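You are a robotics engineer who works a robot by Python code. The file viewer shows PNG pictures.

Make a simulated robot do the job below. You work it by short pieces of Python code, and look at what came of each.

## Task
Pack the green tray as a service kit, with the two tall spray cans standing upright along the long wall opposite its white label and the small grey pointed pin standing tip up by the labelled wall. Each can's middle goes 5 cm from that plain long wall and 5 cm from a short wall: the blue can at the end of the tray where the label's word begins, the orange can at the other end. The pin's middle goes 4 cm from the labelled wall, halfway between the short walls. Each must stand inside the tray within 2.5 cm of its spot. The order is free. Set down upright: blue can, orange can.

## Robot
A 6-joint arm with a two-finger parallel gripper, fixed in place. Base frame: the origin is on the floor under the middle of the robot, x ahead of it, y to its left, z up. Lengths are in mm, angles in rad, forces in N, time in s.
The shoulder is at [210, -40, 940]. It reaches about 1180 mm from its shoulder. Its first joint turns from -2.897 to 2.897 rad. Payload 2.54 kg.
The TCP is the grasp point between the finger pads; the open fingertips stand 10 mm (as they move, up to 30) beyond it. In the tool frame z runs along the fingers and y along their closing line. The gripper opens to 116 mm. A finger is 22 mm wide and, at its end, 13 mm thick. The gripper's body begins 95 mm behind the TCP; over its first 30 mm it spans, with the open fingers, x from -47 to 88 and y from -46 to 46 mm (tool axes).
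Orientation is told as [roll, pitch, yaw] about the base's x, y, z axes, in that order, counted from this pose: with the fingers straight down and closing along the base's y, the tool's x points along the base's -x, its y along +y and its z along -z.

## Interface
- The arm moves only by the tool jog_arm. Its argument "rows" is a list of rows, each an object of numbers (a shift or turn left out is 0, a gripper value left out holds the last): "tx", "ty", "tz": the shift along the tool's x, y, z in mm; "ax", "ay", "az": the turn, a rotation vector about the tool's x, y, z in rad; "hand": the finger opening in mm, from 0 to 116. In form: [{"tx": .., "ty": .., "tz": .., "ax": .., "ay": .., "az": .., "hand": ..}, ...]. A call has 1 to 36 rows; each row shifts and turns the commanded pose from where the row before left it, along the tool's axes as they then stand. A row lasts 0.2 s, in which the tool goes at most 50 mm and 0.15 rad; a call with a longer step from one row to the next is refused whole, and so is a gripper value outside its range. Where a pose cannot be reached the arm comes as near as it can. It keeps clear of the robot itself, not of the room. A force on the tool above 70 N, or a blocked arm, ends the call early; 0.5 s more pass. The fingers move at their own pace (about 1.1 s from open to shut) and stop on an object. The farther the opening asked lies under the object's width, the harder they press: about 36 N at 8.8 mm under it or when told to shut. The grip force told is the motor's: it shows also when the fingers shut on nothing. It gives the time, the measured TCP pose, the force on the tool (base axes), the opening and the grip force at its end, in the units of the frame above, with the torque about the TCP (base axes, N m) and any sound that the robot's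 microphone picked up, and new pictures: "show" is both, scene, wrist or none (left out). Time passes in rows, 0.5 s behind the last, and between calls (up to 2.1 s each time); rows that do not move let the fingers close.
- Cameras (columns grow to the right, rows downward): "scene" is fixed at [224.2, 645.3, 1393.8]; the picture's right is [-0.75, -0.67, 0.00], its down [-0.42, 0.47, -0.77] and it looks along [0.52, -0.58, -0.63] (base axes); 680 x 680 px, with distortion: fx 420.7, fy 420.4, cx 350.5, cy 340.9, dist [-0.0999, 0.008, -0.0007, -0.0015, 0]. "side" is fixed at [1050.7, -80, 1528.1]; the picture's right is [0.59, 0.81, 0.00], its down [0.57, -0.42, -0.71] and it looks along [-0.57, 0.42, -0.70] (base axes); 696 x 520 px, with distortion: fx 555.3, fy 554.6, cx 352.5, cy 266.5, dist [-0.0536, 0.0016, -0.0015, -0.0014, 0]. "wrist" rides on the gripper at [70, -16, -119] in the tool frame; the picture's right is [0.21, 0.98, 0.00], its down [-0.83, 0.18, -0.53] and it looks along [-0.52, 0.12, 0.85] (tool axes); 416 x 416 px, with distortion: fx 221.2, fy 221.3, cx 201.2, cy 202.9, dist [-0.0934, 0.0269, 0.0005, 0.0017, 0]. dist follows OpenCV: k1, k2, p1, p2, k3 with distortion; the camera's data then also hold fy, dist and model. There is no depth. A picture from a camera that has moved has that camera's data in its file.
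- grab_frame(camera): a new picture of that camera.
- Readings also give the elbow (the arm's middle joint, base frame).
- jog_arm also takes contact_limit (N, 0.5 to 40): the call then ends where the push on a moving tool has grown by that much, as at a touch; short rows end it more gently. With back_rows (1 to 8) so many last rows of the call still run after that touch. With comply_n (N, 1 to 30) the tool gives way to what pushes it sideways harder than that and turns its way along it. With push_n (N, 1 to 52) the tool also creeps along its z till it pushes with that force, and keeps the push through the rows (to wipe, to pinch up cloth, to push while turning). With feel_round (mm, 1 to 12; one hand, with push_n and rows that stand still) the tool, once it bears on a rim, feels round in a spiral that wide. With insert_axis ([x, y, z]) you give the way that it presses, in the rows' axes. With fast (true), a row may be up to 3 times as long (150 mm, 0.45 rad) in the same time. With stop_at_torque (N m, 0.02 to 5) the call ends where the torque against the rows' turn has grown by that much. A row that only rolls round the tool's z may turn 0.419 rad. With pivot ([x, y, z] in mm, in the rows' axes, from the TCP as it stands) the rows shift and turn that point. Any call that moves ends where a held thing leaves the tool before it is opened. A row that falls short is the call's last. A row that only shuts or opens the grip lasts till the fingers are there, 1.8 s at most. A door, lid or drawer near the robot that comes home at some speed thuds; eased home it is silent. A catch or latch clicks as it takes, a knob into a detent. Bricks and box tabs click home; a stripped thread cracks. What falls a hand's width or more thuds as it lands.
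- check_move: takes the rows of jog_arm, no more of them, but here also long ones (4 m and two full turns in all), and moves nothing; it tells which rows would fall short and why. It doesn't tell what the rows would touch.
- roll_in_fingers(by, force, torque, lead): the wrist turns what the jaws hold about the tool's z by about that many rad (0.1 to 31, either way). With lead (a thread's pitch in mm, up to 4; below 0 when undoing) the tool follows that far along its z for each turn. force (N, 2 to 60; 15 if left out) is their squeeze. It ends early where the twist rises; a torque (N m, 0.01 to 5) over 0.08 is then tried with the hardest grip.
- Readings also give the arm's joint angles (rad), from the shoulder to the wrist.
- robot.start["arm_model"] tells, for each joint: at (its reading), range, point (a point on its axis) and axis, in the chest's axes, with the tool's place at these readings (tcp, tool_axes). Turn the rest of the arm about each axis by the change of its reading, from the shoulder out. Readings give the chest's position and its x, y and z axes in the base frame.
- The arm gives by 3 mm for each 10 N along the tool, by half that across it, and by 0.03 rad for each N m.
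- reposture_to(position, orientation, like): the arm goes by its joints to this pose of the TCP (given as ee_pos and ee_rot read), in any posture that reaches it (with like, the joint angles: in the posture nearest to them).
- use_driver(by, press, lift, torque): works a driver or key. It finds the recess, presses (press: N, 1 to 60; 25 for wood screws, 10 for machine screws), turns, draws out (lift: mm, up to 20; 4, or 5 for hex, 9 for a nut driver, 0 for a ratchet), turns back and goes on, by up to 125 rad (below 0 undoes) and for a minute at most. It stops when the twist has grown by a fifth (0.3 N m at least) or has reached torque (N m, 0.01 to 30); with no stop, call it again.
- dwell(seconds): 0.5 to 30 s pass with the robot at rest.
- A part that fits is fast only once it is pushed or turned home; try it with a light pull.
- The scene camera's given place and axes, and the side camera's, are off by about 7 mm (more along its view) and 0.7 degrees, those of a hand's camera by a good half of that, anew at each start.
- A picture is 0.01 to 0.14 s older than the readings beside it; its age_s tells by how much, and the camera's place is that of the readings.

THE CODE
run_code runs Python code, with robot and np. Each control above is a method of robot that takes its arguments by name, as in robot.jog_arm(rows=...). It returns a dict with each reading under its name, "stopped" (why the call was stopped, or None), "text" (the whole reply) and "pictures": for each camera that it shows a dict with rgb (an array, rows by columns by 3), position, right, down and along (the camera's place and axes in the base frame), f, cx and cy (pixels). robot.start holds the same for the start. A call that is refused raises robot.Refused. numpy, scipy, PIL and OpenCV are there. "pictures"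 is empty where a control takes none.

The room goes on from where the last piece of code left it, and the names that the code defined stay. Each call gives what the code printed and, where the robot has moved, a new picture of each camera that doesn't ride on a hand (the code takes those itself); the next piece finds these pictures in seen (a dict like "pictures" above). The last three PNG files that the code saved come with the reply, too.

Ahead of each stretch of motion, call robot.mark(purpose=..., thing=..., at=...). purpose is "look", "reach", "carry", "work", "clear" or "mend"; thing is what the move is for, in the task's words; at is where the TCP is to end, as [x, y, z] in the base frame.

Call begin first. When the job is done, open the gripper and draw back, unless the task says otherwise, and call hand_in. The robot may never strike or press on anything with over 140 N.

Request:
begin()

```text
The code runs in /workdir/runs/start0.
t: 0.0
ee_pos: [456.3, -29.9, 1123.9]
ee_rot: [0.001, 0.0, -0.001]
force: [0.2, 0.0, -0.8]
torque: [-0.02, 0.02, -0.01]
width: 116.0
gripper_force: 0.0
joint angles: [-0.042, -0.581, 0.0, 1.426, 0.0, 1.571, 0.042]
elbow: [-33.4, -49.3, 1312.4]
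chest position: [210.4, 0.2, 939.3]
chest axes: [[1.0, 0.0, -0.0004], [0.0, 1.0, 0.0002], [0.0004, -0.0002, 1.0]]
at 0 s; pictures: scene, side
```

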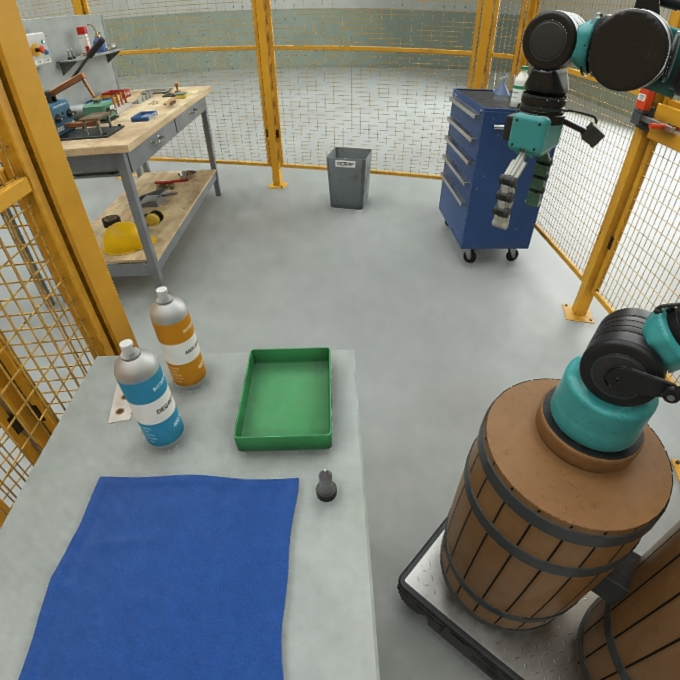

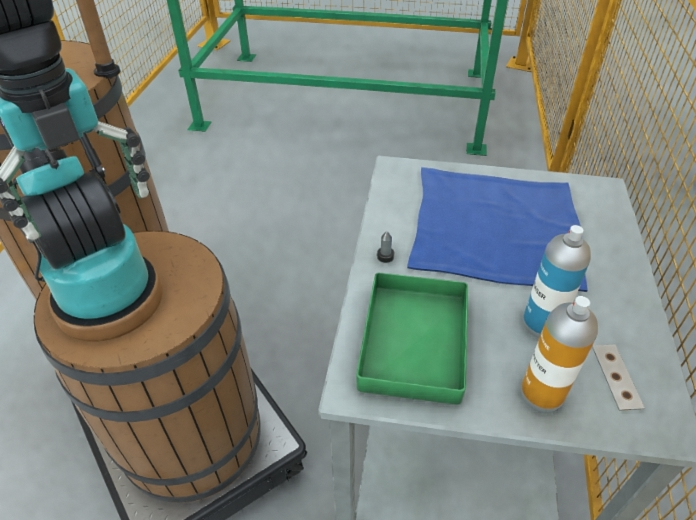

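```python
import cv2, json
from PIL import Image
print(robot.start.keys())
for k,v in robot.start.items():
    if k!='pictures': print(k, v)
P=robot.start['pictures']
for k,p in P.items():
    print(k,{a:(b if a!='rgb' else b.shape) for a,b in p.items()})
def crop(p,box,s,name):
    im=Image.fromarray(p['rgb']).crop(box)
    im=im.resize((im.width*s,im.height*s),Image.BICUBIC); im.save(name)
crop(P['scene'],(90,270,370,530),4,'a.png')
crop(P['side'],(330,200,660,440),4,'b.png')
w=robot.grab_frame(camera='wrist')
print(w['text']); 
for k,p in w['pictures'].items():
    print(k,{a:(b if a!='rgb' else b.shape) for a,b in p.items()})
crop(w['pictures']['wrist'],(0,0,416,416),2,'c.png')
```

```text
dict_keys(['stopped', 'text', 't', 'ee_pos', 'ee_rot', 'force', 'torque', 'width', 'gripper_force', 'joint angles', 'elbow', 'chest position', 'chest axes', 'pictures', 'arm_model'])
stopped None
text t: 0.0
ee_pos: [456.3, -29.9, 1123.9]
ee_rot: [0.001, 0.0, -0.001]
force: [0.2, 0.0, -0.8]
torque: [-0.02, 0.02, -0.01]
width: 116.0
gripper_force: 0.0
joint angles: [-0.042, -0.581, 0.0, 1.426, 0.0, 1.571, 0.042]
elbow: [-33.4, -49.3, 1312.4]
chest position: [210.4, 0.2, 939.3]
chest axes: [[1.0, 0.0, -0.0004], [0.0, 1.0, 0.0002], [0.0004, -0.0002, 1.0]]
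t 0.0
ee_pos [456.3, -29.9, 1123.9]
ee_rot [0.001, 0.0, -0.001]
force [0.2, 0.0, -0.8]
torque [-0.02, 0.02, -0.01]
width 116.0
gripper_force 0.0
joint angles [-0.042, -0.581, 0.0, 1.426, 0.0, 1.571, 0.042]
elbow [-33.4, -49.3, 1312.4]
chest position [210.4, 0.2, 939.3]
chest axes [[1.0, 0.0, -0.0004], [0.0, 1.0, 0.0002], [0.0004, -0.0002, 1.0]]
arm_model {'at': [-0.04259, -0.58085, 0.0, 1.42663, 0.00035, 1.57027, 0.04241], 'range': [[-2.86234, 2.86234], [-0.90757, 1.46608], [0.0, 0.0], [0.48869, 2.9147], [-2.86234, 2.86234], [-2.00713, 2.00713], [-3.00197, 3.00197]], 'point': [[-0.3, -39.8, -159.2], [-0.4, -39.8, 0.8], [-73.7, -42.9, 112.4], [-244.6, -50.1, 372.9], [145.7, -33.5, 429.8], [245.6, -29.2, 429.8], [245.7, -29.2, 364.8]], 'axis': [[0.0004, -0.0002, -1.0], [0.0, 0.0, 0.0], [0.0, 0.0, 0.0], [0.0, 0.0, 0.0], [0.9991, 0.0425, 0.0004], [-0.0425, 0.9991, 0.0001], [0.0009, 0.0002, -1.0]], 'slides': [False, False, False, False, False, False, False], 'tcp': [245.8, -29.2, 184.8], 'tool_axes': [[-1.0, -0.0002, -0.0009], [-0.0002, 1.0, 0.0002], [0.0009, 0.0002, -1.0]]}
scene {'position': array([ 224.2,  645.3, 1393.8]), 'right': array([-0.7456, -0.6664,  0.    ]), 'down': array([-0.4223,  0.4725, -0.7736]), 'along': array([ 0.5155, -0.5768, -0.6337]), 'f': 420.7, 'cx': 350.5, 'cy': 340.9, 'fy': 420.4, 'dist': array([-0.0999,  0.008 , -0.0007, -0.0015,  0.    ]), 'model': 'radial', 'age_s': 0.104, 'rgb': (680, 680, 3)}
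wrist {'position': array([ 385.9,  -45.2, 1241.4]), 'right': array([-0.2132,  0.9771,  0.0013]), 'down': array([0.8269, 0.1797, 0.5329]), 'along': array([ 0.5205,  0.1147, -0.8462]), 'f': 221.2, 'cx': 201.2, 'cy': 202.9, 'fy': 221.3, 'dist': array([-0.0934,  0.0269,  0.0005,  0.0017,  0.    ]), 'model': 'radial', 'age_s': 0.042, 'rgb': (416, 416, 3)}
side {'position': array([1050.7,  -80. , 1528.1]), 'right': array([0.5903, 0.8072, 0.    ]), 'down': array([ 0.5679, -0.4153, -0.7106]), 'along': array([-0.5736,  0.4195, -0.7036]), 'f': 555.3, 'cx': 352.5, 'cy': 266.5, 'fy': 554.6, 'dist': array([-0.0536,  0.0016, -0.0015, -0.0014,  0.    ]), 'model': 'radial', 'age_s': 0.053, 'rgb': (520, 696, 3)}
taken
wrist {'position': array([ 385.9,  -45.2, 1241.4]), 'right': array([-0.2132,  0.9771,  0.0013]), 'down': array([0.8269, 0.1797, 0.5329]), 'along': array([ 0.5205,  0.1147, -0.8462]), 'f': 221.2, 'cx': 201.2, 'cy': 202.9, 'fy': 221.3, 'dist': array([-0.0934,  0.0269,  0.0005,  0.0017,  0.    ]), 'model': 'radial', 'age_s': 0.042, 'rgb': (416, 416, 3)}
at 0 s; pictures: a.png, b.png, c.png
```

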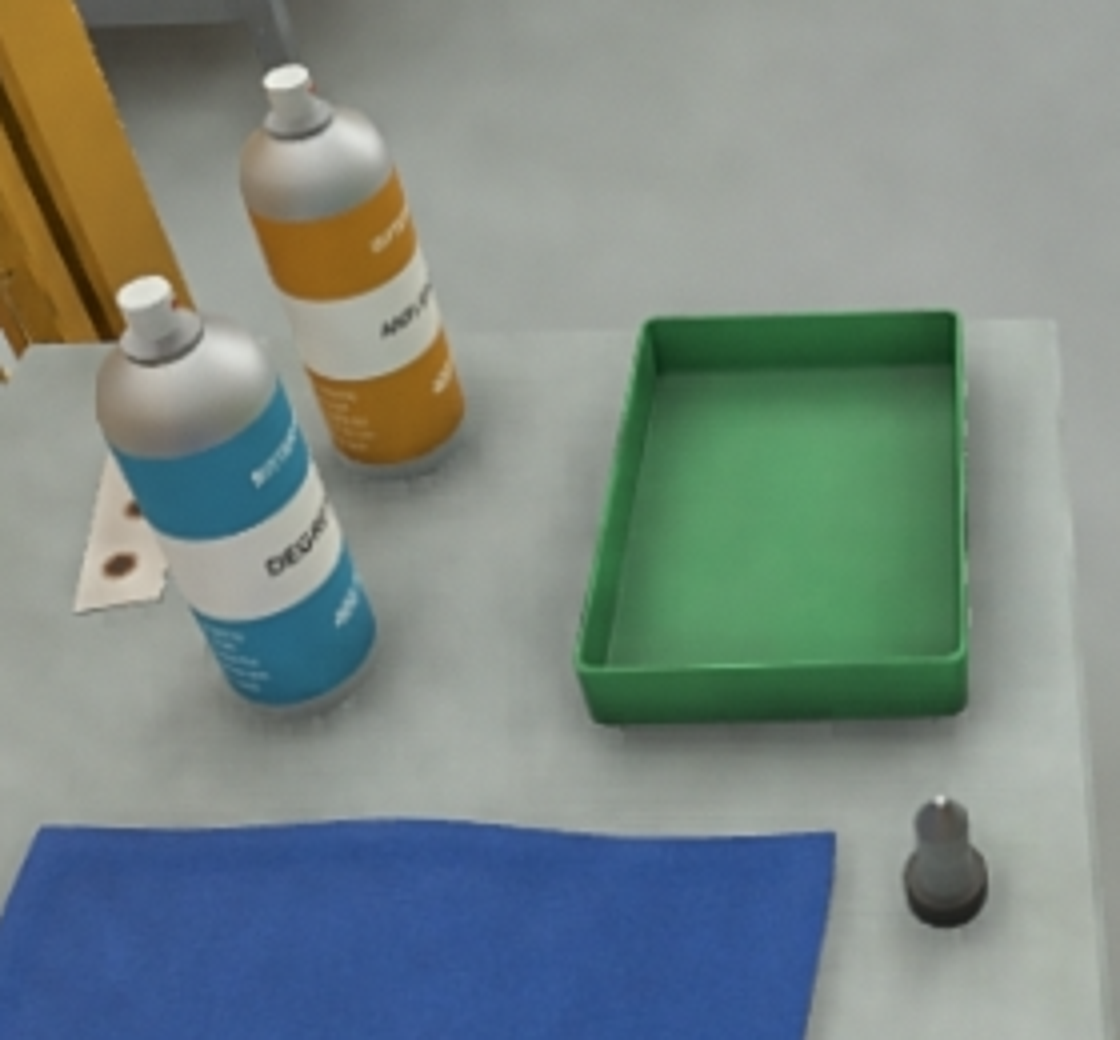

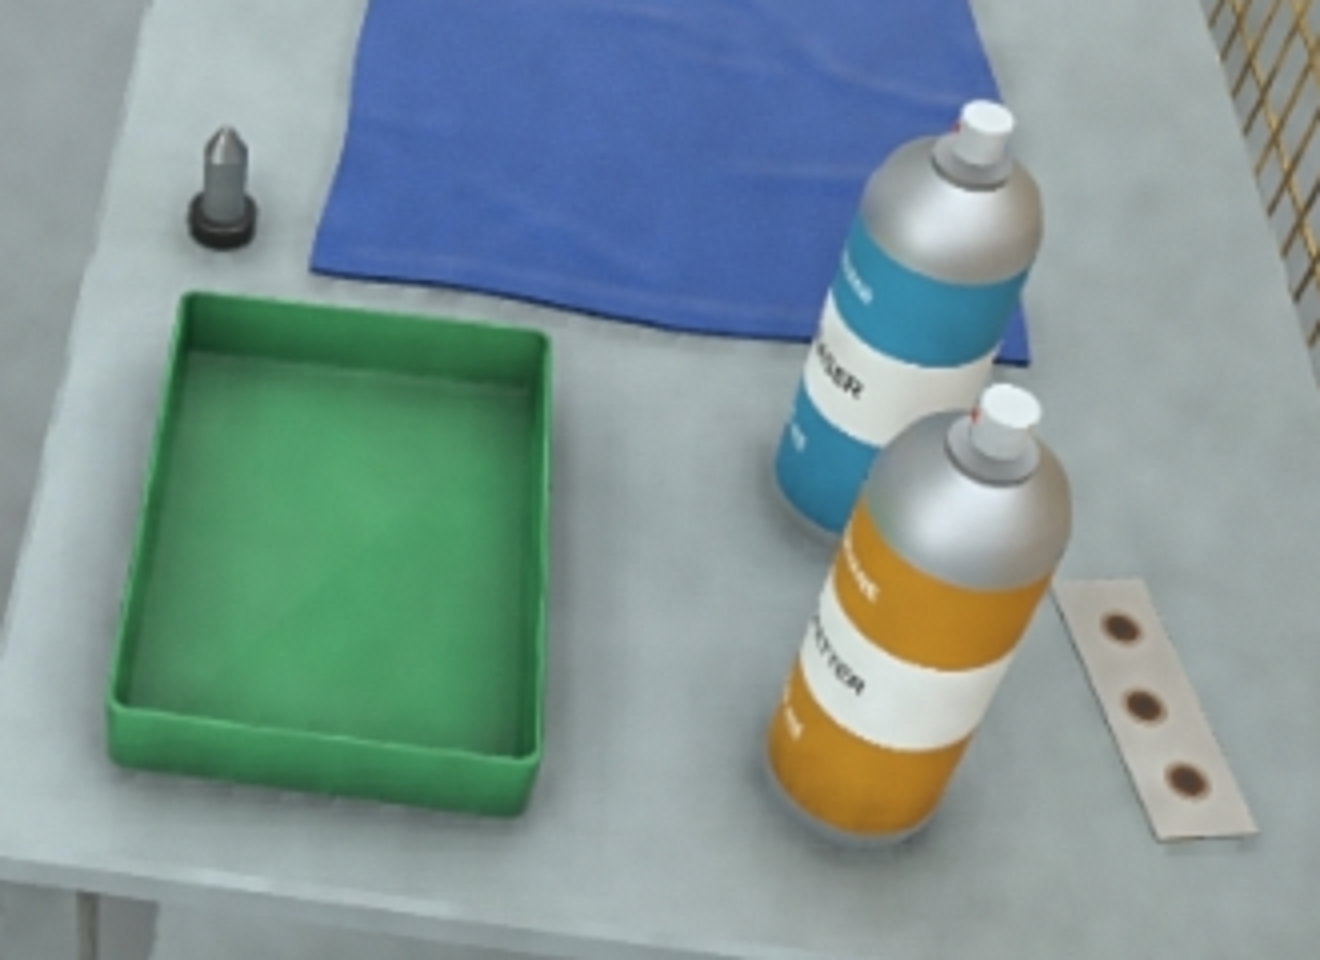

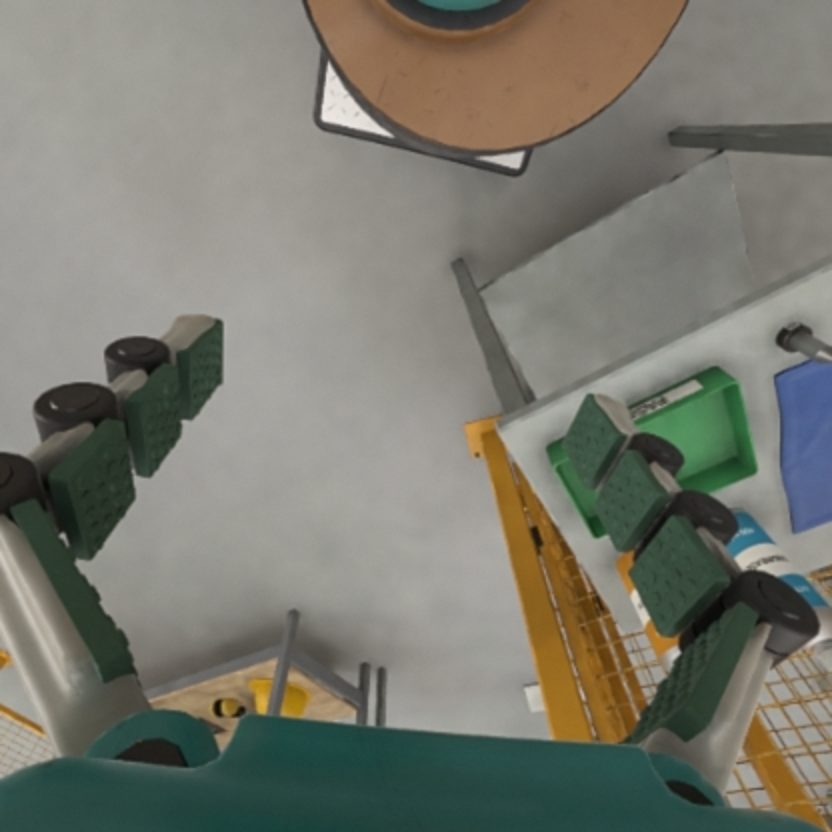

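```python
im=Image.fromarray(w['pictures']['wrist']['rgb']).crop((265,150,416,290)).rotate(180)
im.resize((im.width*7,im.height*7),Image.BICUBIC).save('c.png')
def K(p): return np.array([[p['f'],0,p['cx']],[0,p['fy'],p['cy']],[0,0,1.]])
def Rm(p): return np.array([p['right'],p['down'],p['along']],float)
def ray(p,uv):
    x=cv2.undistortPointsIter(np.array([[uv]],float),K(p),np.array(p['dist'],float),None,None,(cv2.TERM_CRITERIA_COUNT|cv2.TERM_CRITERIA_EPS,100,1e-9))[0,0]
    d=Rm(p).T@np.array([x[0],x[1],1]); return np.array(p['position'],float),d/np.linalg.norm(d)
def proj(p,X):
    X=np.atleast_2d(np.array(X,float)); c=(X-p['position'])@Rm(p).T
    return cv2.projectPoints(c,np.zeros(3),np.zeros(3),K(p),np.array(p['dist'],float))[0][:,0]
def tri(*obs):
    A=np.zeros((3,3));b=np.zeros(3);rs=[ray(p,uv) for p,uv in obs]
    for o,d in rs:
        M=np.eye(3)-np.outer(d,d);A+=M;b+=M@o
    X=np.linalg.solve(A,b)
    return X.round(1),[round(float(np.linalg.norm(np.cross(X-o,d))),1) for o,d in rs]
def onz(p,uv,z):
    o,d=ray(p,uv);return (o+d*(z-o[2])/d[2]).round(1)
sa=lambda x,y:(90+x/4-.5,270+y/4-.5)
sb=lambda x,y:(330+x/4-.5,200+y/4-.5)
S,D=P['scene'],P['side']
pairs={'blue top':((145,292),(987,118)),'orange top':((286,76),(1010,404)),'pin tip':((940,799),(226,128)),
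'rim near-label':((964,658),(185,294)),'rim near-plain':((578,665),(550,334)),'rim far-plain':((648,319),(540,762)),'rim far-label':((960,312),(108,706)),
'cloth corner':((835,832),(311,269)),'cloth c2':((41,827),(1029,362)),'strip':((75,611),(1143,579))}
for k,(a,b) in pairs.items(): print(k,tri((S,sa(*a)),(D,sb(*b))))
print('table corner',tri((S,sa(1057,320)),(D,(319,412))))
```

```text
blue top (array([ 763.2,  522.4, 1021. ]), [1.1, 1.1])
orange top (array([ 854.3,  415.6, 1022.8]), [1.4, 1.4])
pin tip (array([481.1, 412.2, 873.4]), [1.0, 1.0])
rim near-label (array([533.3, 347.9, 848.8]), [0.0, 0.0])
rim near-plain (array([644.8, 456.3, 850.9]), [0.0, 0.0])
rim far-plain (array([794.7, 303.7, 852.1]), [0.5, 0.5])
rim far-label (array([683.8, 194.9, 850.7]), [0.6, 0.6])
cloth corner (array([529.8, 425.3, 815.8]), [0.5, 0.5])
cloth c2 (array([763.3, 644. , 816.9]), [1.1, 1.1])
strip (array([866. , 583.6, 814.9]), [0.5, 0.5])
table corner (array([677.6, 130.1, 807.3]), [1.7, 1.7])
at 0 s; pictures: c.png
```

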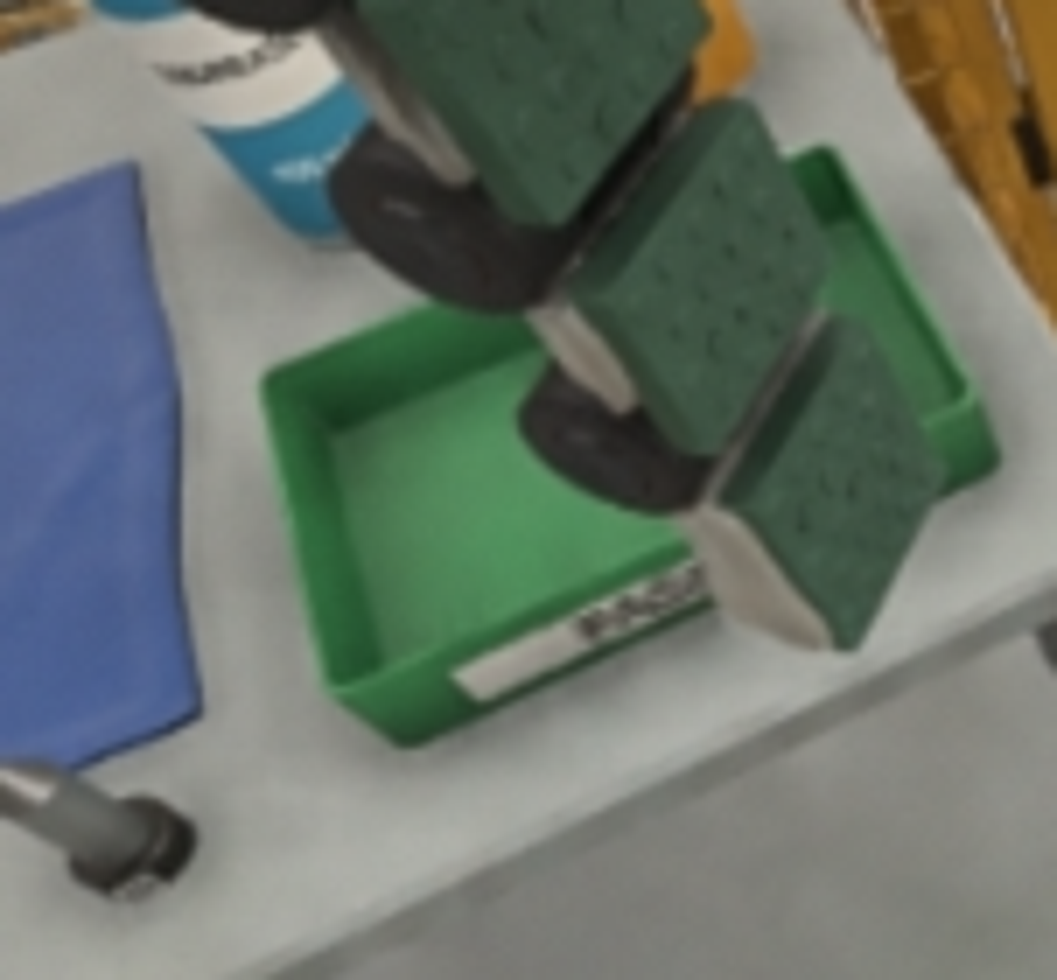

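```python
from scipy.spatial.transform import Rotation as Rot, Slerp
R0=np.diag([-1.,1,-1])
def Rof(rpy): return Rot.from_euler('xyz',rpy).as_matrix()@R0
cmd={'p':np.array(robot.start['ee_pos'],float),'R':Rof(robot.start['ee_rot']),'h':116.}
def smooth_path(pts,rad):
    pts=[np.array(p,float) for p in pts]; out=[pts[0]]
    for i in range(1,len(pts)-1):
        a,b,c=pts[i-1],pts[i],pts[i+1]
        r=rad[i-1] if hasattr(rad,'__len__') else rad
        la,lc=np.linalg.norm(a-b),np.linalg.norm(c-b)
        ra=min(r,la*(1 if i==1 else .5)); rc=min(r,lc*(1 if i==len(pts)-2 else .5))
        p0=b+(a-b)/la*ra; p2=b+(c-b)/lc*rc
        for t in np.linspace(0,1,25): out.append((1-t)**2*p0+2*t*(1-t)*b+t*t*p2)
    out.append(pts[-1]); return np.array(out)
def plan(wps,rpy=None,hand=None,vmax=40,acc=10,rad=40,hspan=(0,1),rspan=(0,1),dec=None):
    path=smooth_path([cmd['p']]+list(wps),rad)
    s=np.r_[0,np.cumsum(np.linalg.norm(np.diff(path,axis=0),axis=1))];L=s[-1]
    R1=cmd['R'] if rpy is None else Rof(rpy)
    sl=Slerp([0,1],Rot.from_matrix([cmd['R'],R1]))
    dec=dec or acc
    n=1
    while True:
        v=np.minimum(np.minimum((np.arange(n)+.6)*acc,(np.arange(n)[::-1]+.6)*dec),vmax)
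        if v.sum()>=L: break
        n+=1
    f=np.cumsum(v)/v.sum()
    rows=[];p=cmd['p'].copy();R=cmd['R'].copy();h1=cmd['h'] if hand is None else hand;hl=cmd['h']
    for fi in f:
        q=np.array([np.interp(fi*L,s,path[:,k]) for k in range(3)])
        Rn=sl(float(np.clip((fi-rspan[0])/(rspan[1]-rspan[0]),0,1))).as_matrix()
        t=R.T@(q-p);a=Rot.from_matrix(R.T@Rn).as_rotvec()
        row=dict(zip(['tx','ty','tz','ax','ay','az'],map(float,np.r_[t,a])))
        if hand is not None:
            g=float(np.clip((fi-hspan[0])/(hspan[1]-hspan[0]),0,1));h=cmd['h']+(h1-cmd['h'])*g
            if abs(h1-h)<4: h=h1
            if abs(h-hl)>=3.5: row['hand']=float(h);hl=h
        rows.append(row);p=q;R=Rn
    return rows,{'p':p,'R':R,'h':h1}
log=[]
def go(pl,show='none',**kw):
    rows,end=pl
    r=robot.jog_arm(rows=rows,show=show,**kw); log.append(r)
    print(r['text'])
    if r['stopped']: 
        print('STOPPED',r['stopped']); cmd.update(p=np.array(r['ee_pos'],float),h=end['h'])
    else: cmd.update(end)
    return r
def save(p,name,s=2,box=None,rot=False):
    im=Image.fromarray(p['rgb'])
    if box: im=im.crop(box)
    if rot: im=im.rotate(180)
    im.resize((int(im.width*s),int(im.height*s)),Image.BICUBIC).save(name)
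W0=w['pictures']['wrist']
YAW=0.775
pl=plan([(481,412,1030),(481,412,945)],rpy=(0,0,YAW),hand=60,vmax=45,rad=110,rspan=(0,.9),hspan=(.2,.8))
print(len(pl[0])); c=robot.check_move(rows=pl[0]);print(c['text'])
```

```text
16
every row is in reach
at 0 s; pictures: scene, side
```

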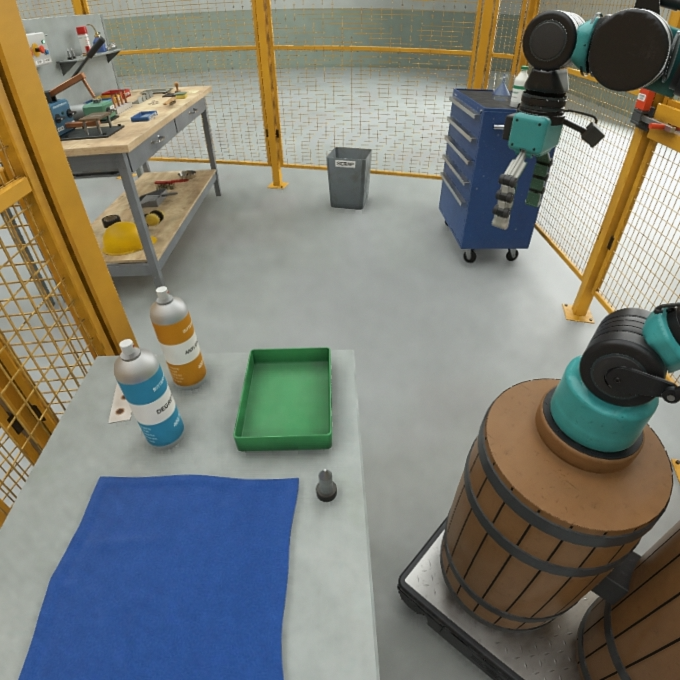

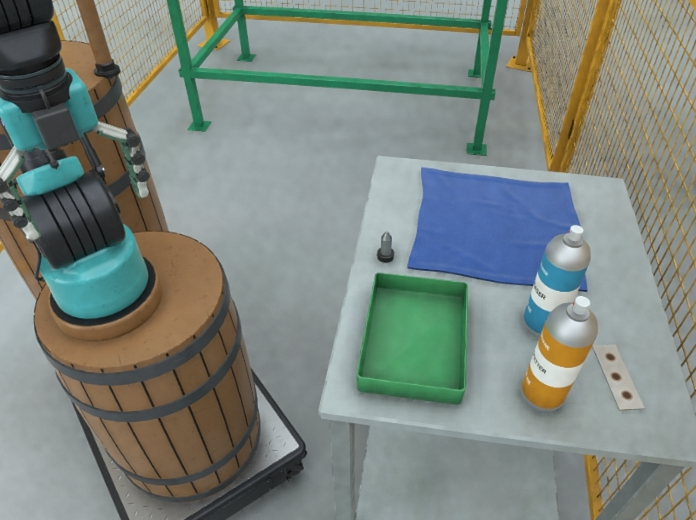

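```python
robot.mark(purpose='reach',thing='small grey pointed pin',at=[481,412,860])
r=go(pl,show='wrist')
W1=r['pictures']['wrist']; save(W1,'c.png',3,rot=True)
print({a:b for a,b in W1.items() if a!='rgb'})
```

```text
t: 4.3
ee_pos: [481.1, 411.9, 947.9]
ee_rot: [-0.002, 0.002, 0.778]
force: [-0.8, -1.0, 0.0]
torque: [0.04, 0.0, -0.01]
width: 59.7
gripper_force: 0.0
joint angles: [-1.031, 0.176, 0.0, 2.059, 0.0, 1.573, 0.255]
elbow: [250.5, 27.3, 1378.0]
joints allow a turn about the tool's z of: [2.618, -3.142]
chest position: [211.0, 0.5, 939.3]
chest axes: [[1.0, 0.0, -0.0006], [0.0, 1.0, -0.0008], [0.0006, 0.0008, 1.0]]
{'position': array([ 442. ,  352. , 1065.4]), 'right': array([-8.370e-01,  5.472e-01,  5.000e-04]), 'down': array([0.4644, 0.7097, 0.5298]), 'along': array([ 0.2896,  0.4437, -0.8481]), 'f': 221.2, 'cx': 201.2, 'cy': 202.9, 'fy': 221.3, 'dist': array([-0.0934,  0.0269,  0.0005,  0.0017,  0.    ]), 'model': 'radial', 'age_s': 0.026}
at 4 s; pictures: scene, side, c.png
```

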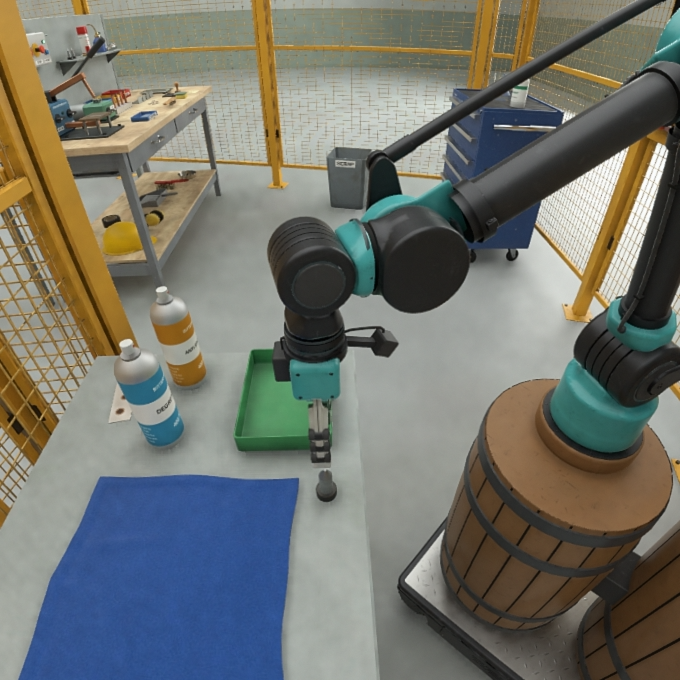

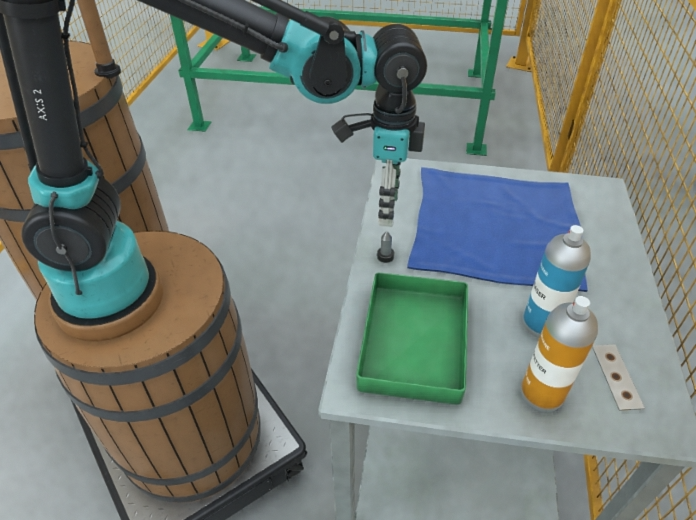

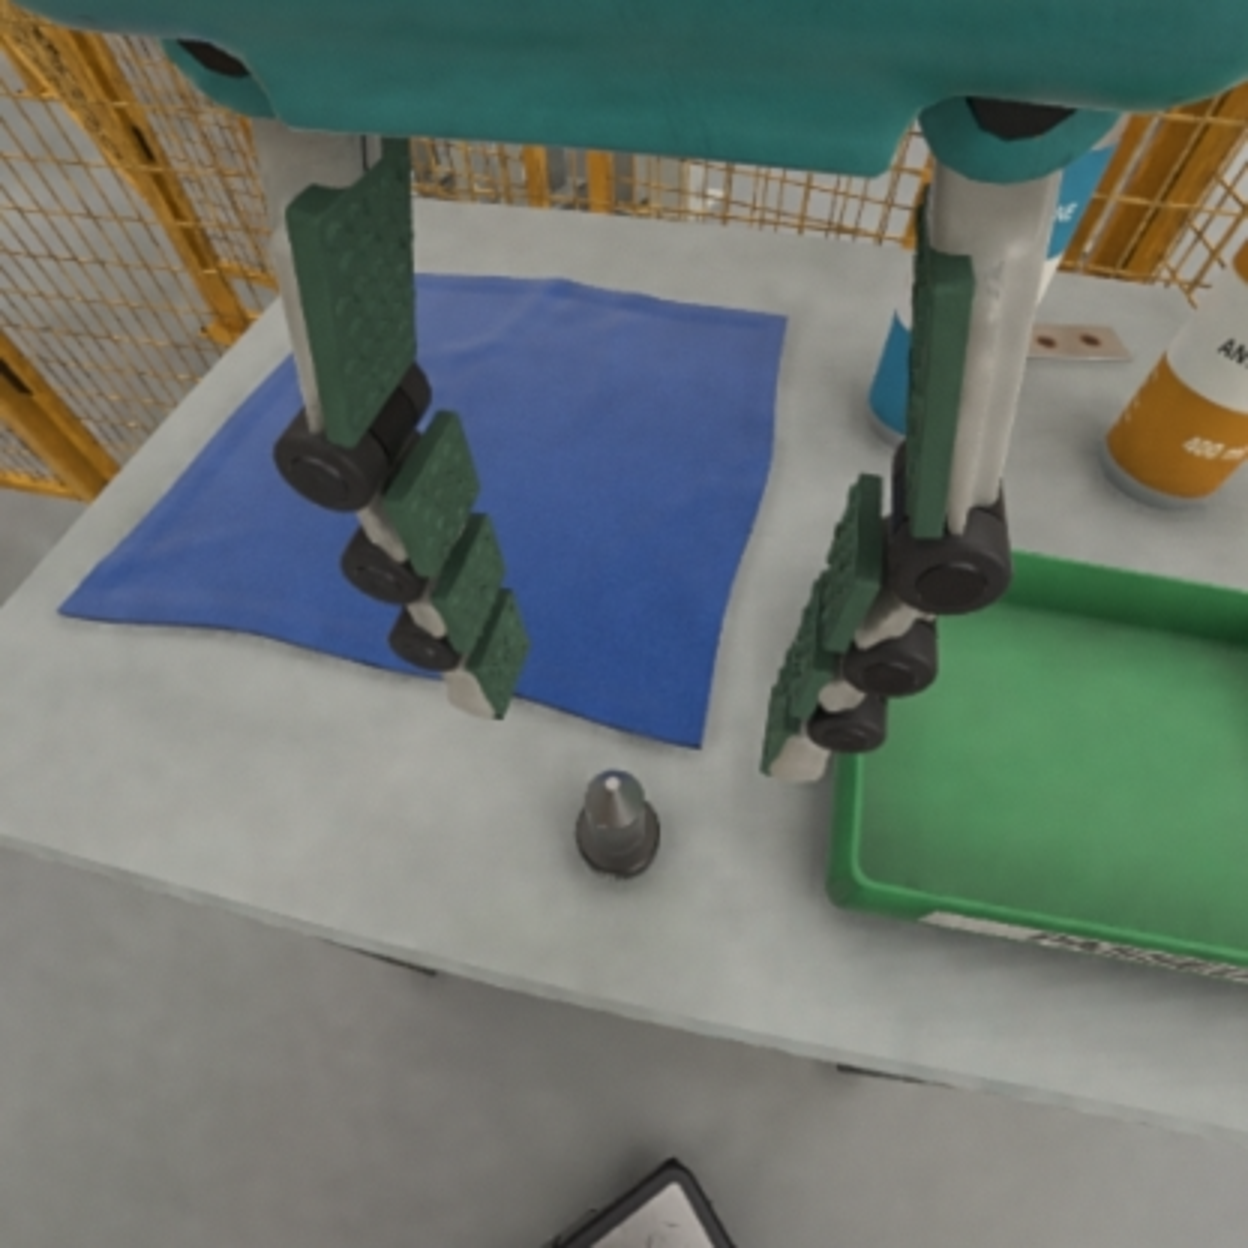

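```python
S1,D1=seen['scene'],seen['side']
w1=lambda x,y:(416-x/3-.5,416-y/3-.5)
w0=lambda x,y:(416-x/7-.5,290-y/7-.5)
print('pin tip',tri((S,sa(940,799)),(D,sb(226,128)),(W1,w1(613,783))), onz(W1,w1(613,783),873))
print('cloth',tri((W0,w0(202,714)),(W1,w1(701,747))),onz(W1,w1(701,747),815))
print('cloth2',tri((W0,w0(135,160)),(W1,w1(787,317))),onz(W1,w1(787,317),815))
print('rim',tri((W0,w0(335,692)),(W1,w1(857,882))),onz(W1,w1(857,882),850))
save(S1,'a.png',7,box=(260,350,400,510))
save(D1,'b.png',7,box=(320,120,460,280))
save(W1,'c.png',7,box=(120,110,290,240),rot=True)
```

```text
pin tip (array([477.2, 413.7, 872.6]), [4.4, 2.1, 5.3]) [471.9 414.3 873. ]
cloth (array([519.7, 428.5, 807.9]), [1.1, 1.1]) [518.7 426.5 815. ]
cloth2 (array([752. , 647.3, 807.7]), [0.7, 0.7]) [744.2 639.9 815. ]
rim (array([524.4, 351. , 843.9]), [0.3, 0.3]) [522.5 351.  850. ]
at 4 s; pictures: a.png, b.png, c.png
```

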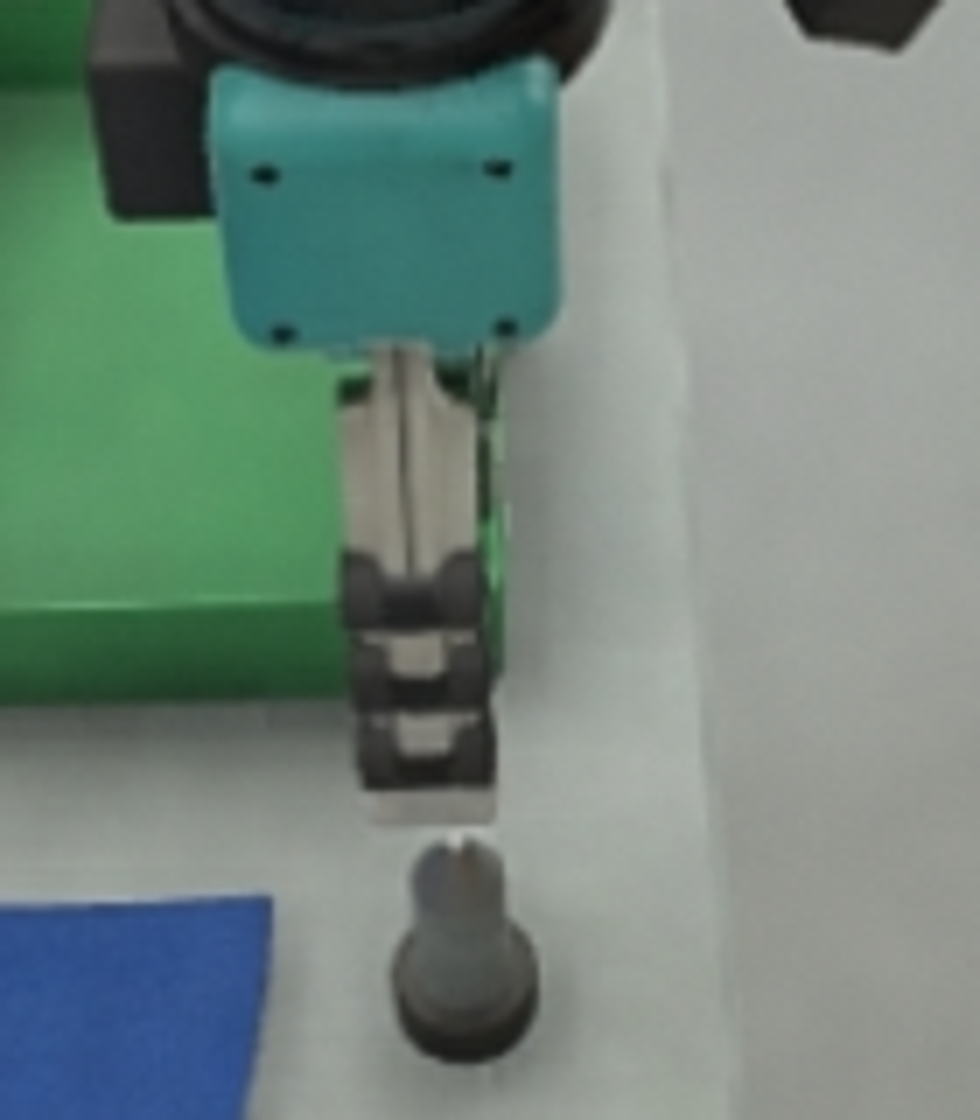

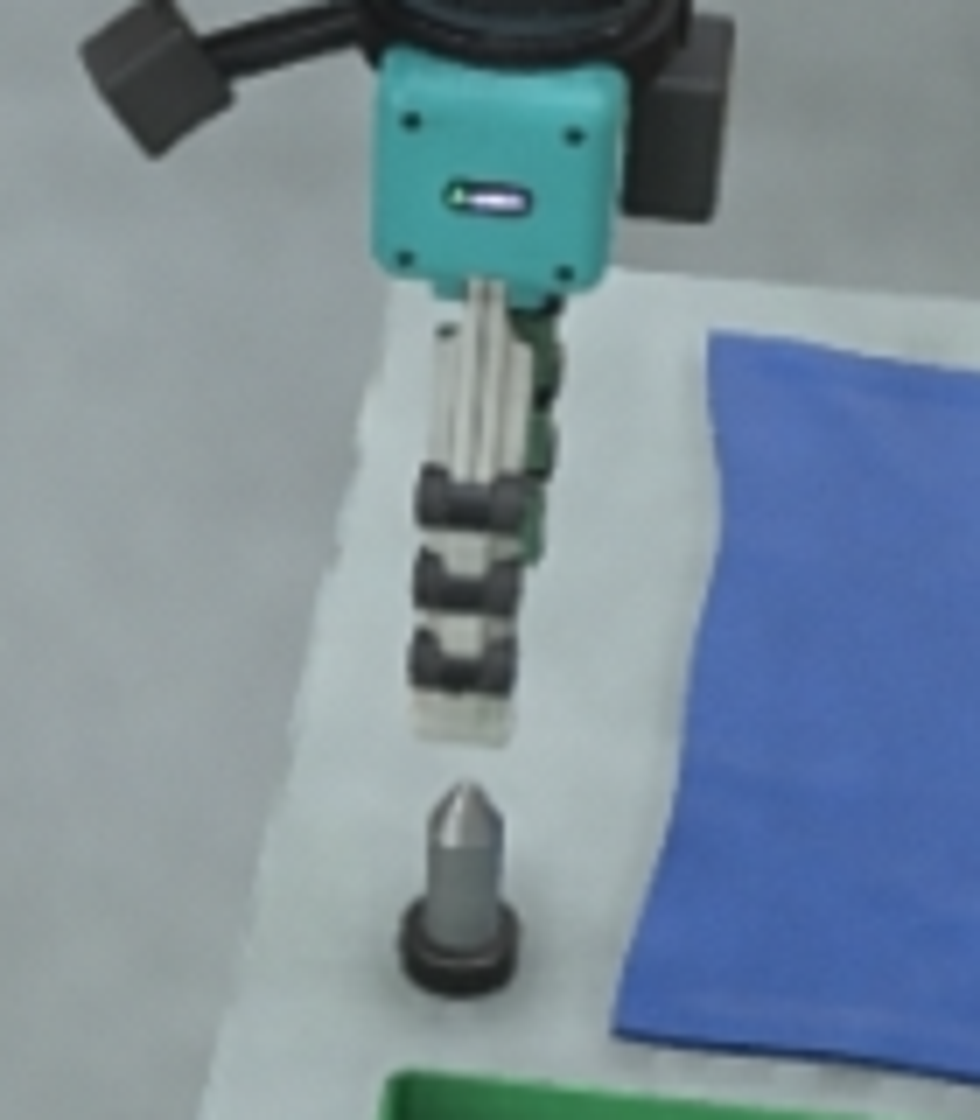

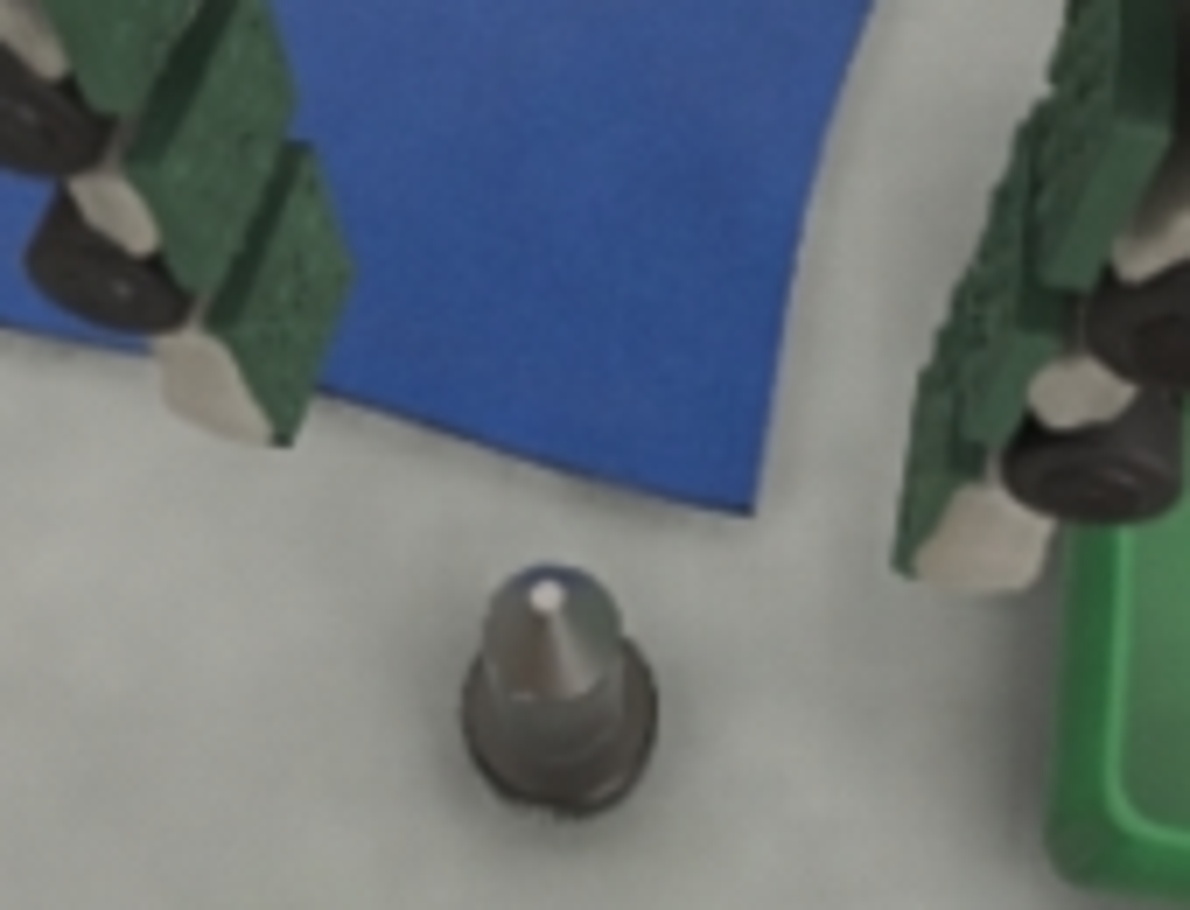

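```python
save(S,'a.png',7,box=(470,100,610,240))
save(W0,'b.png',4,box=(60,130,340,280))
save(W1,'c.png',6,box=(0,70,160,150),rot=True)
```

```text
at 4 s; pictures: a.png, b.png, c.png
```

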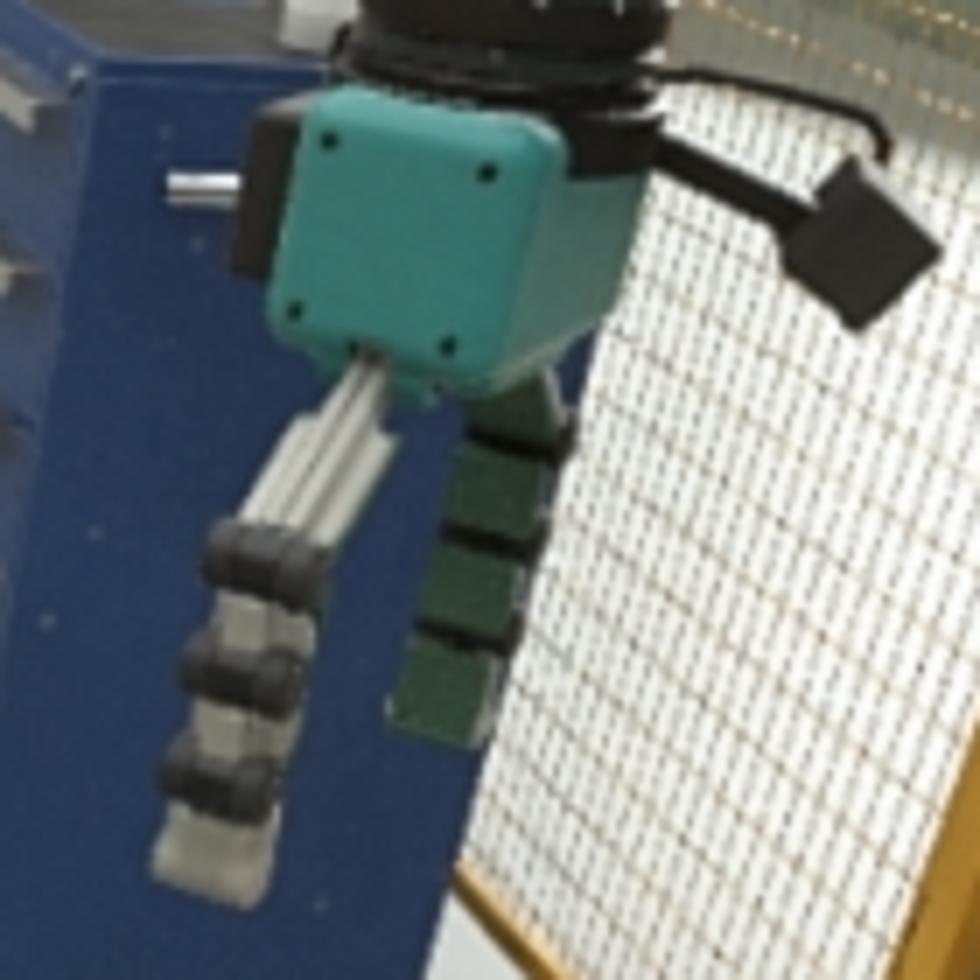

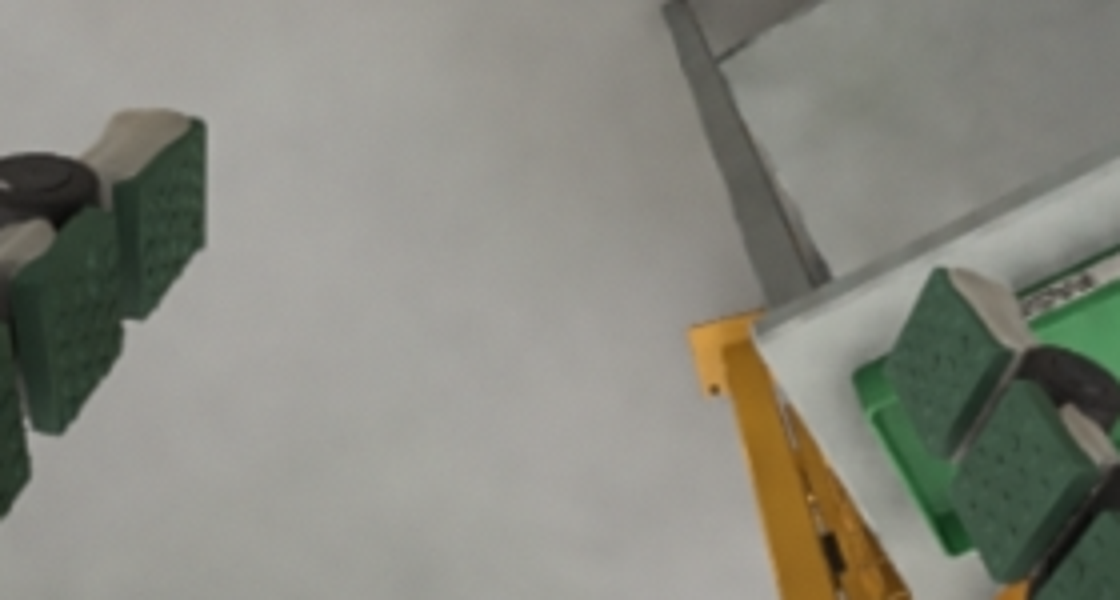

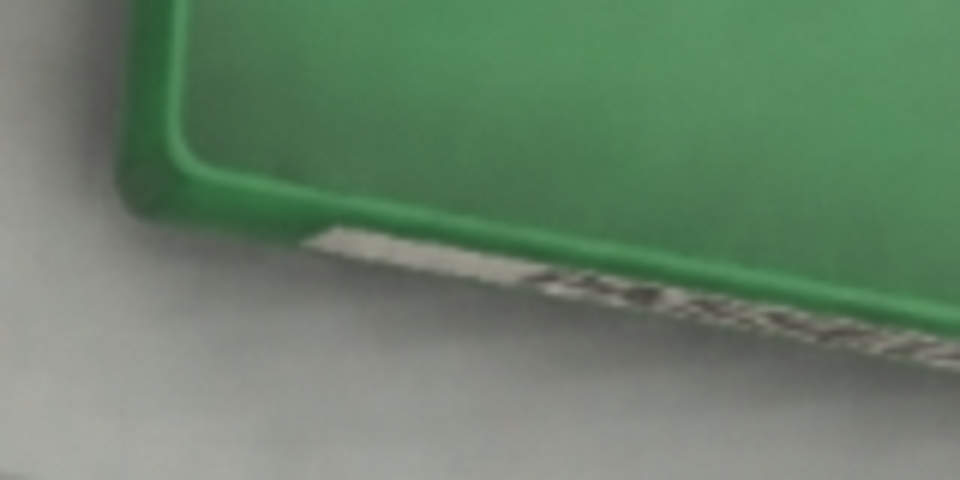

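```python
from scipy.optimize import least_squares
T0=(np.array(robot.start['ee_pos']),Rof(robot.start['ee_rot']))
T1=(np.array(r['ee_pos']),Rof(r['ee_rot']))
def cz(box,s,rot=False):
    if rot: return lambda x,y:(box[2]-x/s-.5,box[3]-y/s-.5)
    return lambda x,y:(box[0]+x/s-.5,box[1]+y/s-.5)
def adj(p,e):
    R=Rm(p); q=dict(p); q['position']=np.array(p['position'])+R.T@e[:3]
    Rn=Rot.from_rotvec(e[3:]).as_matrix()@R; q['right'],q['down'],q['along']=Rn; return q
obs={k:[('S',S,sa(*a)),('D',D,sb(*b))] for k,(a,b) in pairs.items()}
c1=cz((120,110,290,240),7,True)
obs['pin tip']+=[('W',W1,c1(546,595))]
obs['cloth corner']+=[('W',W1,c1(754,514)),('W',W0,w0(202,714))]
obs['cloth c2']+=[('W',W1,w1(787,317)),('W',W0,w0(135,160))]
obs['rim near-label']+=[('W',W1,w1(857,882)),('W',W0,w0(335,692))]
obs['rim near-plain']+=[('W',W0,w0(262,382))]
obs['rim far-plain']+=[('W',W0,w0(828,148))]
obs['rim far-label']+=[('W',W0,w0(970,400))]
obs['cloth c3']=[('W',W1,w1(59,612)),('D',D,(421,167.5))]
names=list(obs)
X0=np.array([tri(*[(p,uv) for _,p,uv in obs[k]])[0] for k in names])
s1=cz((260,350),7);d1=cz((320,120),7);s0=cz((470,100),7);b0=cz((60,130),4)
# g: a,b,z1,z2,zt60,zt116,pad half width, pad y offset
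tool=[]
for (sx,iz),uv in zip([(-1,2),(1,2),(-1,3),(1,3)],[(264,175),(497,167),(284,333),(506,327)]): tool.append(('S',S,T1,lambda g,sx=sx,iz=iz:(sx*g[0],g[1],g[iz]),s1(*uv),.5))
for (sx,iz),uv in zip([(-1,2),(1,2),(-1,3),(1,3)],[(329,140),(487,173),(294,311),(447,346)]): tool.append(('S',S,T0,lambda g,sx=sx,iz=iz:(sx*g[0],g[1],g[iz]),s0(*uv),.5))
for (sx,iz),uv in zip([(1,2),(-1,2),(1,3),(-1,3)],[(411,121),(574,135),(404,259),(565,273)]): tool.append(('D',D,T1,lambda g,sx=sx,iz=iz:(sx*g[0],-g[1],g[iz]),d1(*uv),.5))
for (sx,sy),uv in zip([(1,1),(-1,1),(1,-1),(-1,-1)],[(292,445),(355,275),(893,570),(920,372)]): tool.append(('W',W1,T1,lambda g,sx=sx,sy=sy:(sx*g[6],sy*(29.85+g[7]),g[4]),c1(*uv),1))
for (sx,sy),uv in zip([(1,1),(-1,1),(1,-1),(-1,-1)],[(935,268),(885,372),(206,121),(206,243)]): tool.append(('W',W0,T0,lambda g,sx=sx,sy=sy:(sx*g[6],sy*(58+g[7]),g[5]),b0(*uv),1))
def res(x):
    E={'S':x[:6],'D':x[6:12],'W':x[12:18]};g=x[18:26];X=x[26:].reshape(-1,3);o=[]
    for k,Xk in zip(names,X):
        for c,p,uv in obs[k]: o+=list((proj(adj(p,E[c]),Xk)[0]-uv)/.7)
    for c,p,T,f,uv,sg in tool: o+=list((proj(adj(p,E[c]),T[0]+T[1]@np.array(f(g)))[0]-uv)/sg)
    for c,k in (('S',1),('D',1),('W',.55)): o+=list(E[c]/(k*np.array([5,5,8,.008,.008,.008])))
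    o+=[(g[5]-10)/1.5,(g[6]-11)/1,g[7]/1]
    return np.array(o)
sol=least_squares(res,np.r_[np.zeros(18),20,46,-140,-100,28,10,11,0,X0.ravel()],x_scale='jac')
x=sol.x;np.set_printoptions(suppress=True,precision=3)
print(x[:18].reshape(3,6),x[18:26],np.sqrt(np.mean(sol.fun**2)),np.abs(sol.fun).max())
E={'S':x[:6],'D':x[6:12],'W':x[12:18]}
PT=dict(zip(names,x[26:].reshape(-1,3)))
for k in names: print(k,PT[k].round(1))
```

```text
[[ 3.688  5.059  1.16   0.01   0.003  0.006]
 [ 0.285 -0.323  6.346  0.001  0.001 -0.005]
 [-1.166 -0.885  3.055  0.004 -0.001 -0.002]] [  17.002   41.312 -141.177 -107.136   27.326    9.051   10.768    0.679] 0.4098498215051606 1.4791731195439541
blue top [ 757.3  527.6 1011. ]
orange top [ 848.2  421.4 1011.6]
pin tip [473.9 416.7 865.4]
rim near-label [526.5 352.  840.2]
rim near-plain [637.  461.4 839.9]
rim far-plain [787.7 309.1 839.1]
rim far-label [676.4 199.7 840. ]
cloth corner [522.3 429.3 805.8]
cloth c2 [757.1 650.4 804.6]
strip [860.4 590.1 801.5]
cloth c3 [295.2 663.7 802.7]
at 4 s; pictures: none, as the robot has not moved
```

```python
cmd['p']=np.array(r['ee_pos'],float)
robot.mark(purpose='reach',thing='small grey pointed pin',at=[474,416.7,851])
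pl=plan([(474,416.7,910),(474,416.7,851)],hand=44,vmax=25,acc=10,dec=6,rad=25,hspan=(.3,1))
r=go(pl,show='wrist')
W2=r['pictures']['wrist']; save(W2,'c.png',3,rot=True)
print(proj(adj(W2,E['W']),PT['pin tip']), (416-.5-proj(adj(W2,E['W']),PT['pin tip']))*3)
```

```text
t: 6.3
ee_pos: [472.1, 416.6, 848.8]
ee_rot: [-0.003, 0.003, 0.78]
force: [-1.0, -0.2, 0.2]
torque: [-0.03, 0.01, -0.03]
width: 43.5
gripper_force: 0.0
joint angles: [-1.047, 0.314, 0.0, 2.32, 0.0, 1.574, 0.269]
elbow: [279.8, 78.9, 1365.8]
joints allow a turn about the tool's z of: [2.618, -3.142]
chest position: [211.0, 0.7, 939.3]
chest axes: [[1.0, 0.0, -0.0006], [0.0, 1.0, -0.001], [0.0006, 0.001, 1.0]]
[[205.537 218.73 ]] [[629.888 590.309]]
at 6 s; pictures: scene, side, c.png
```

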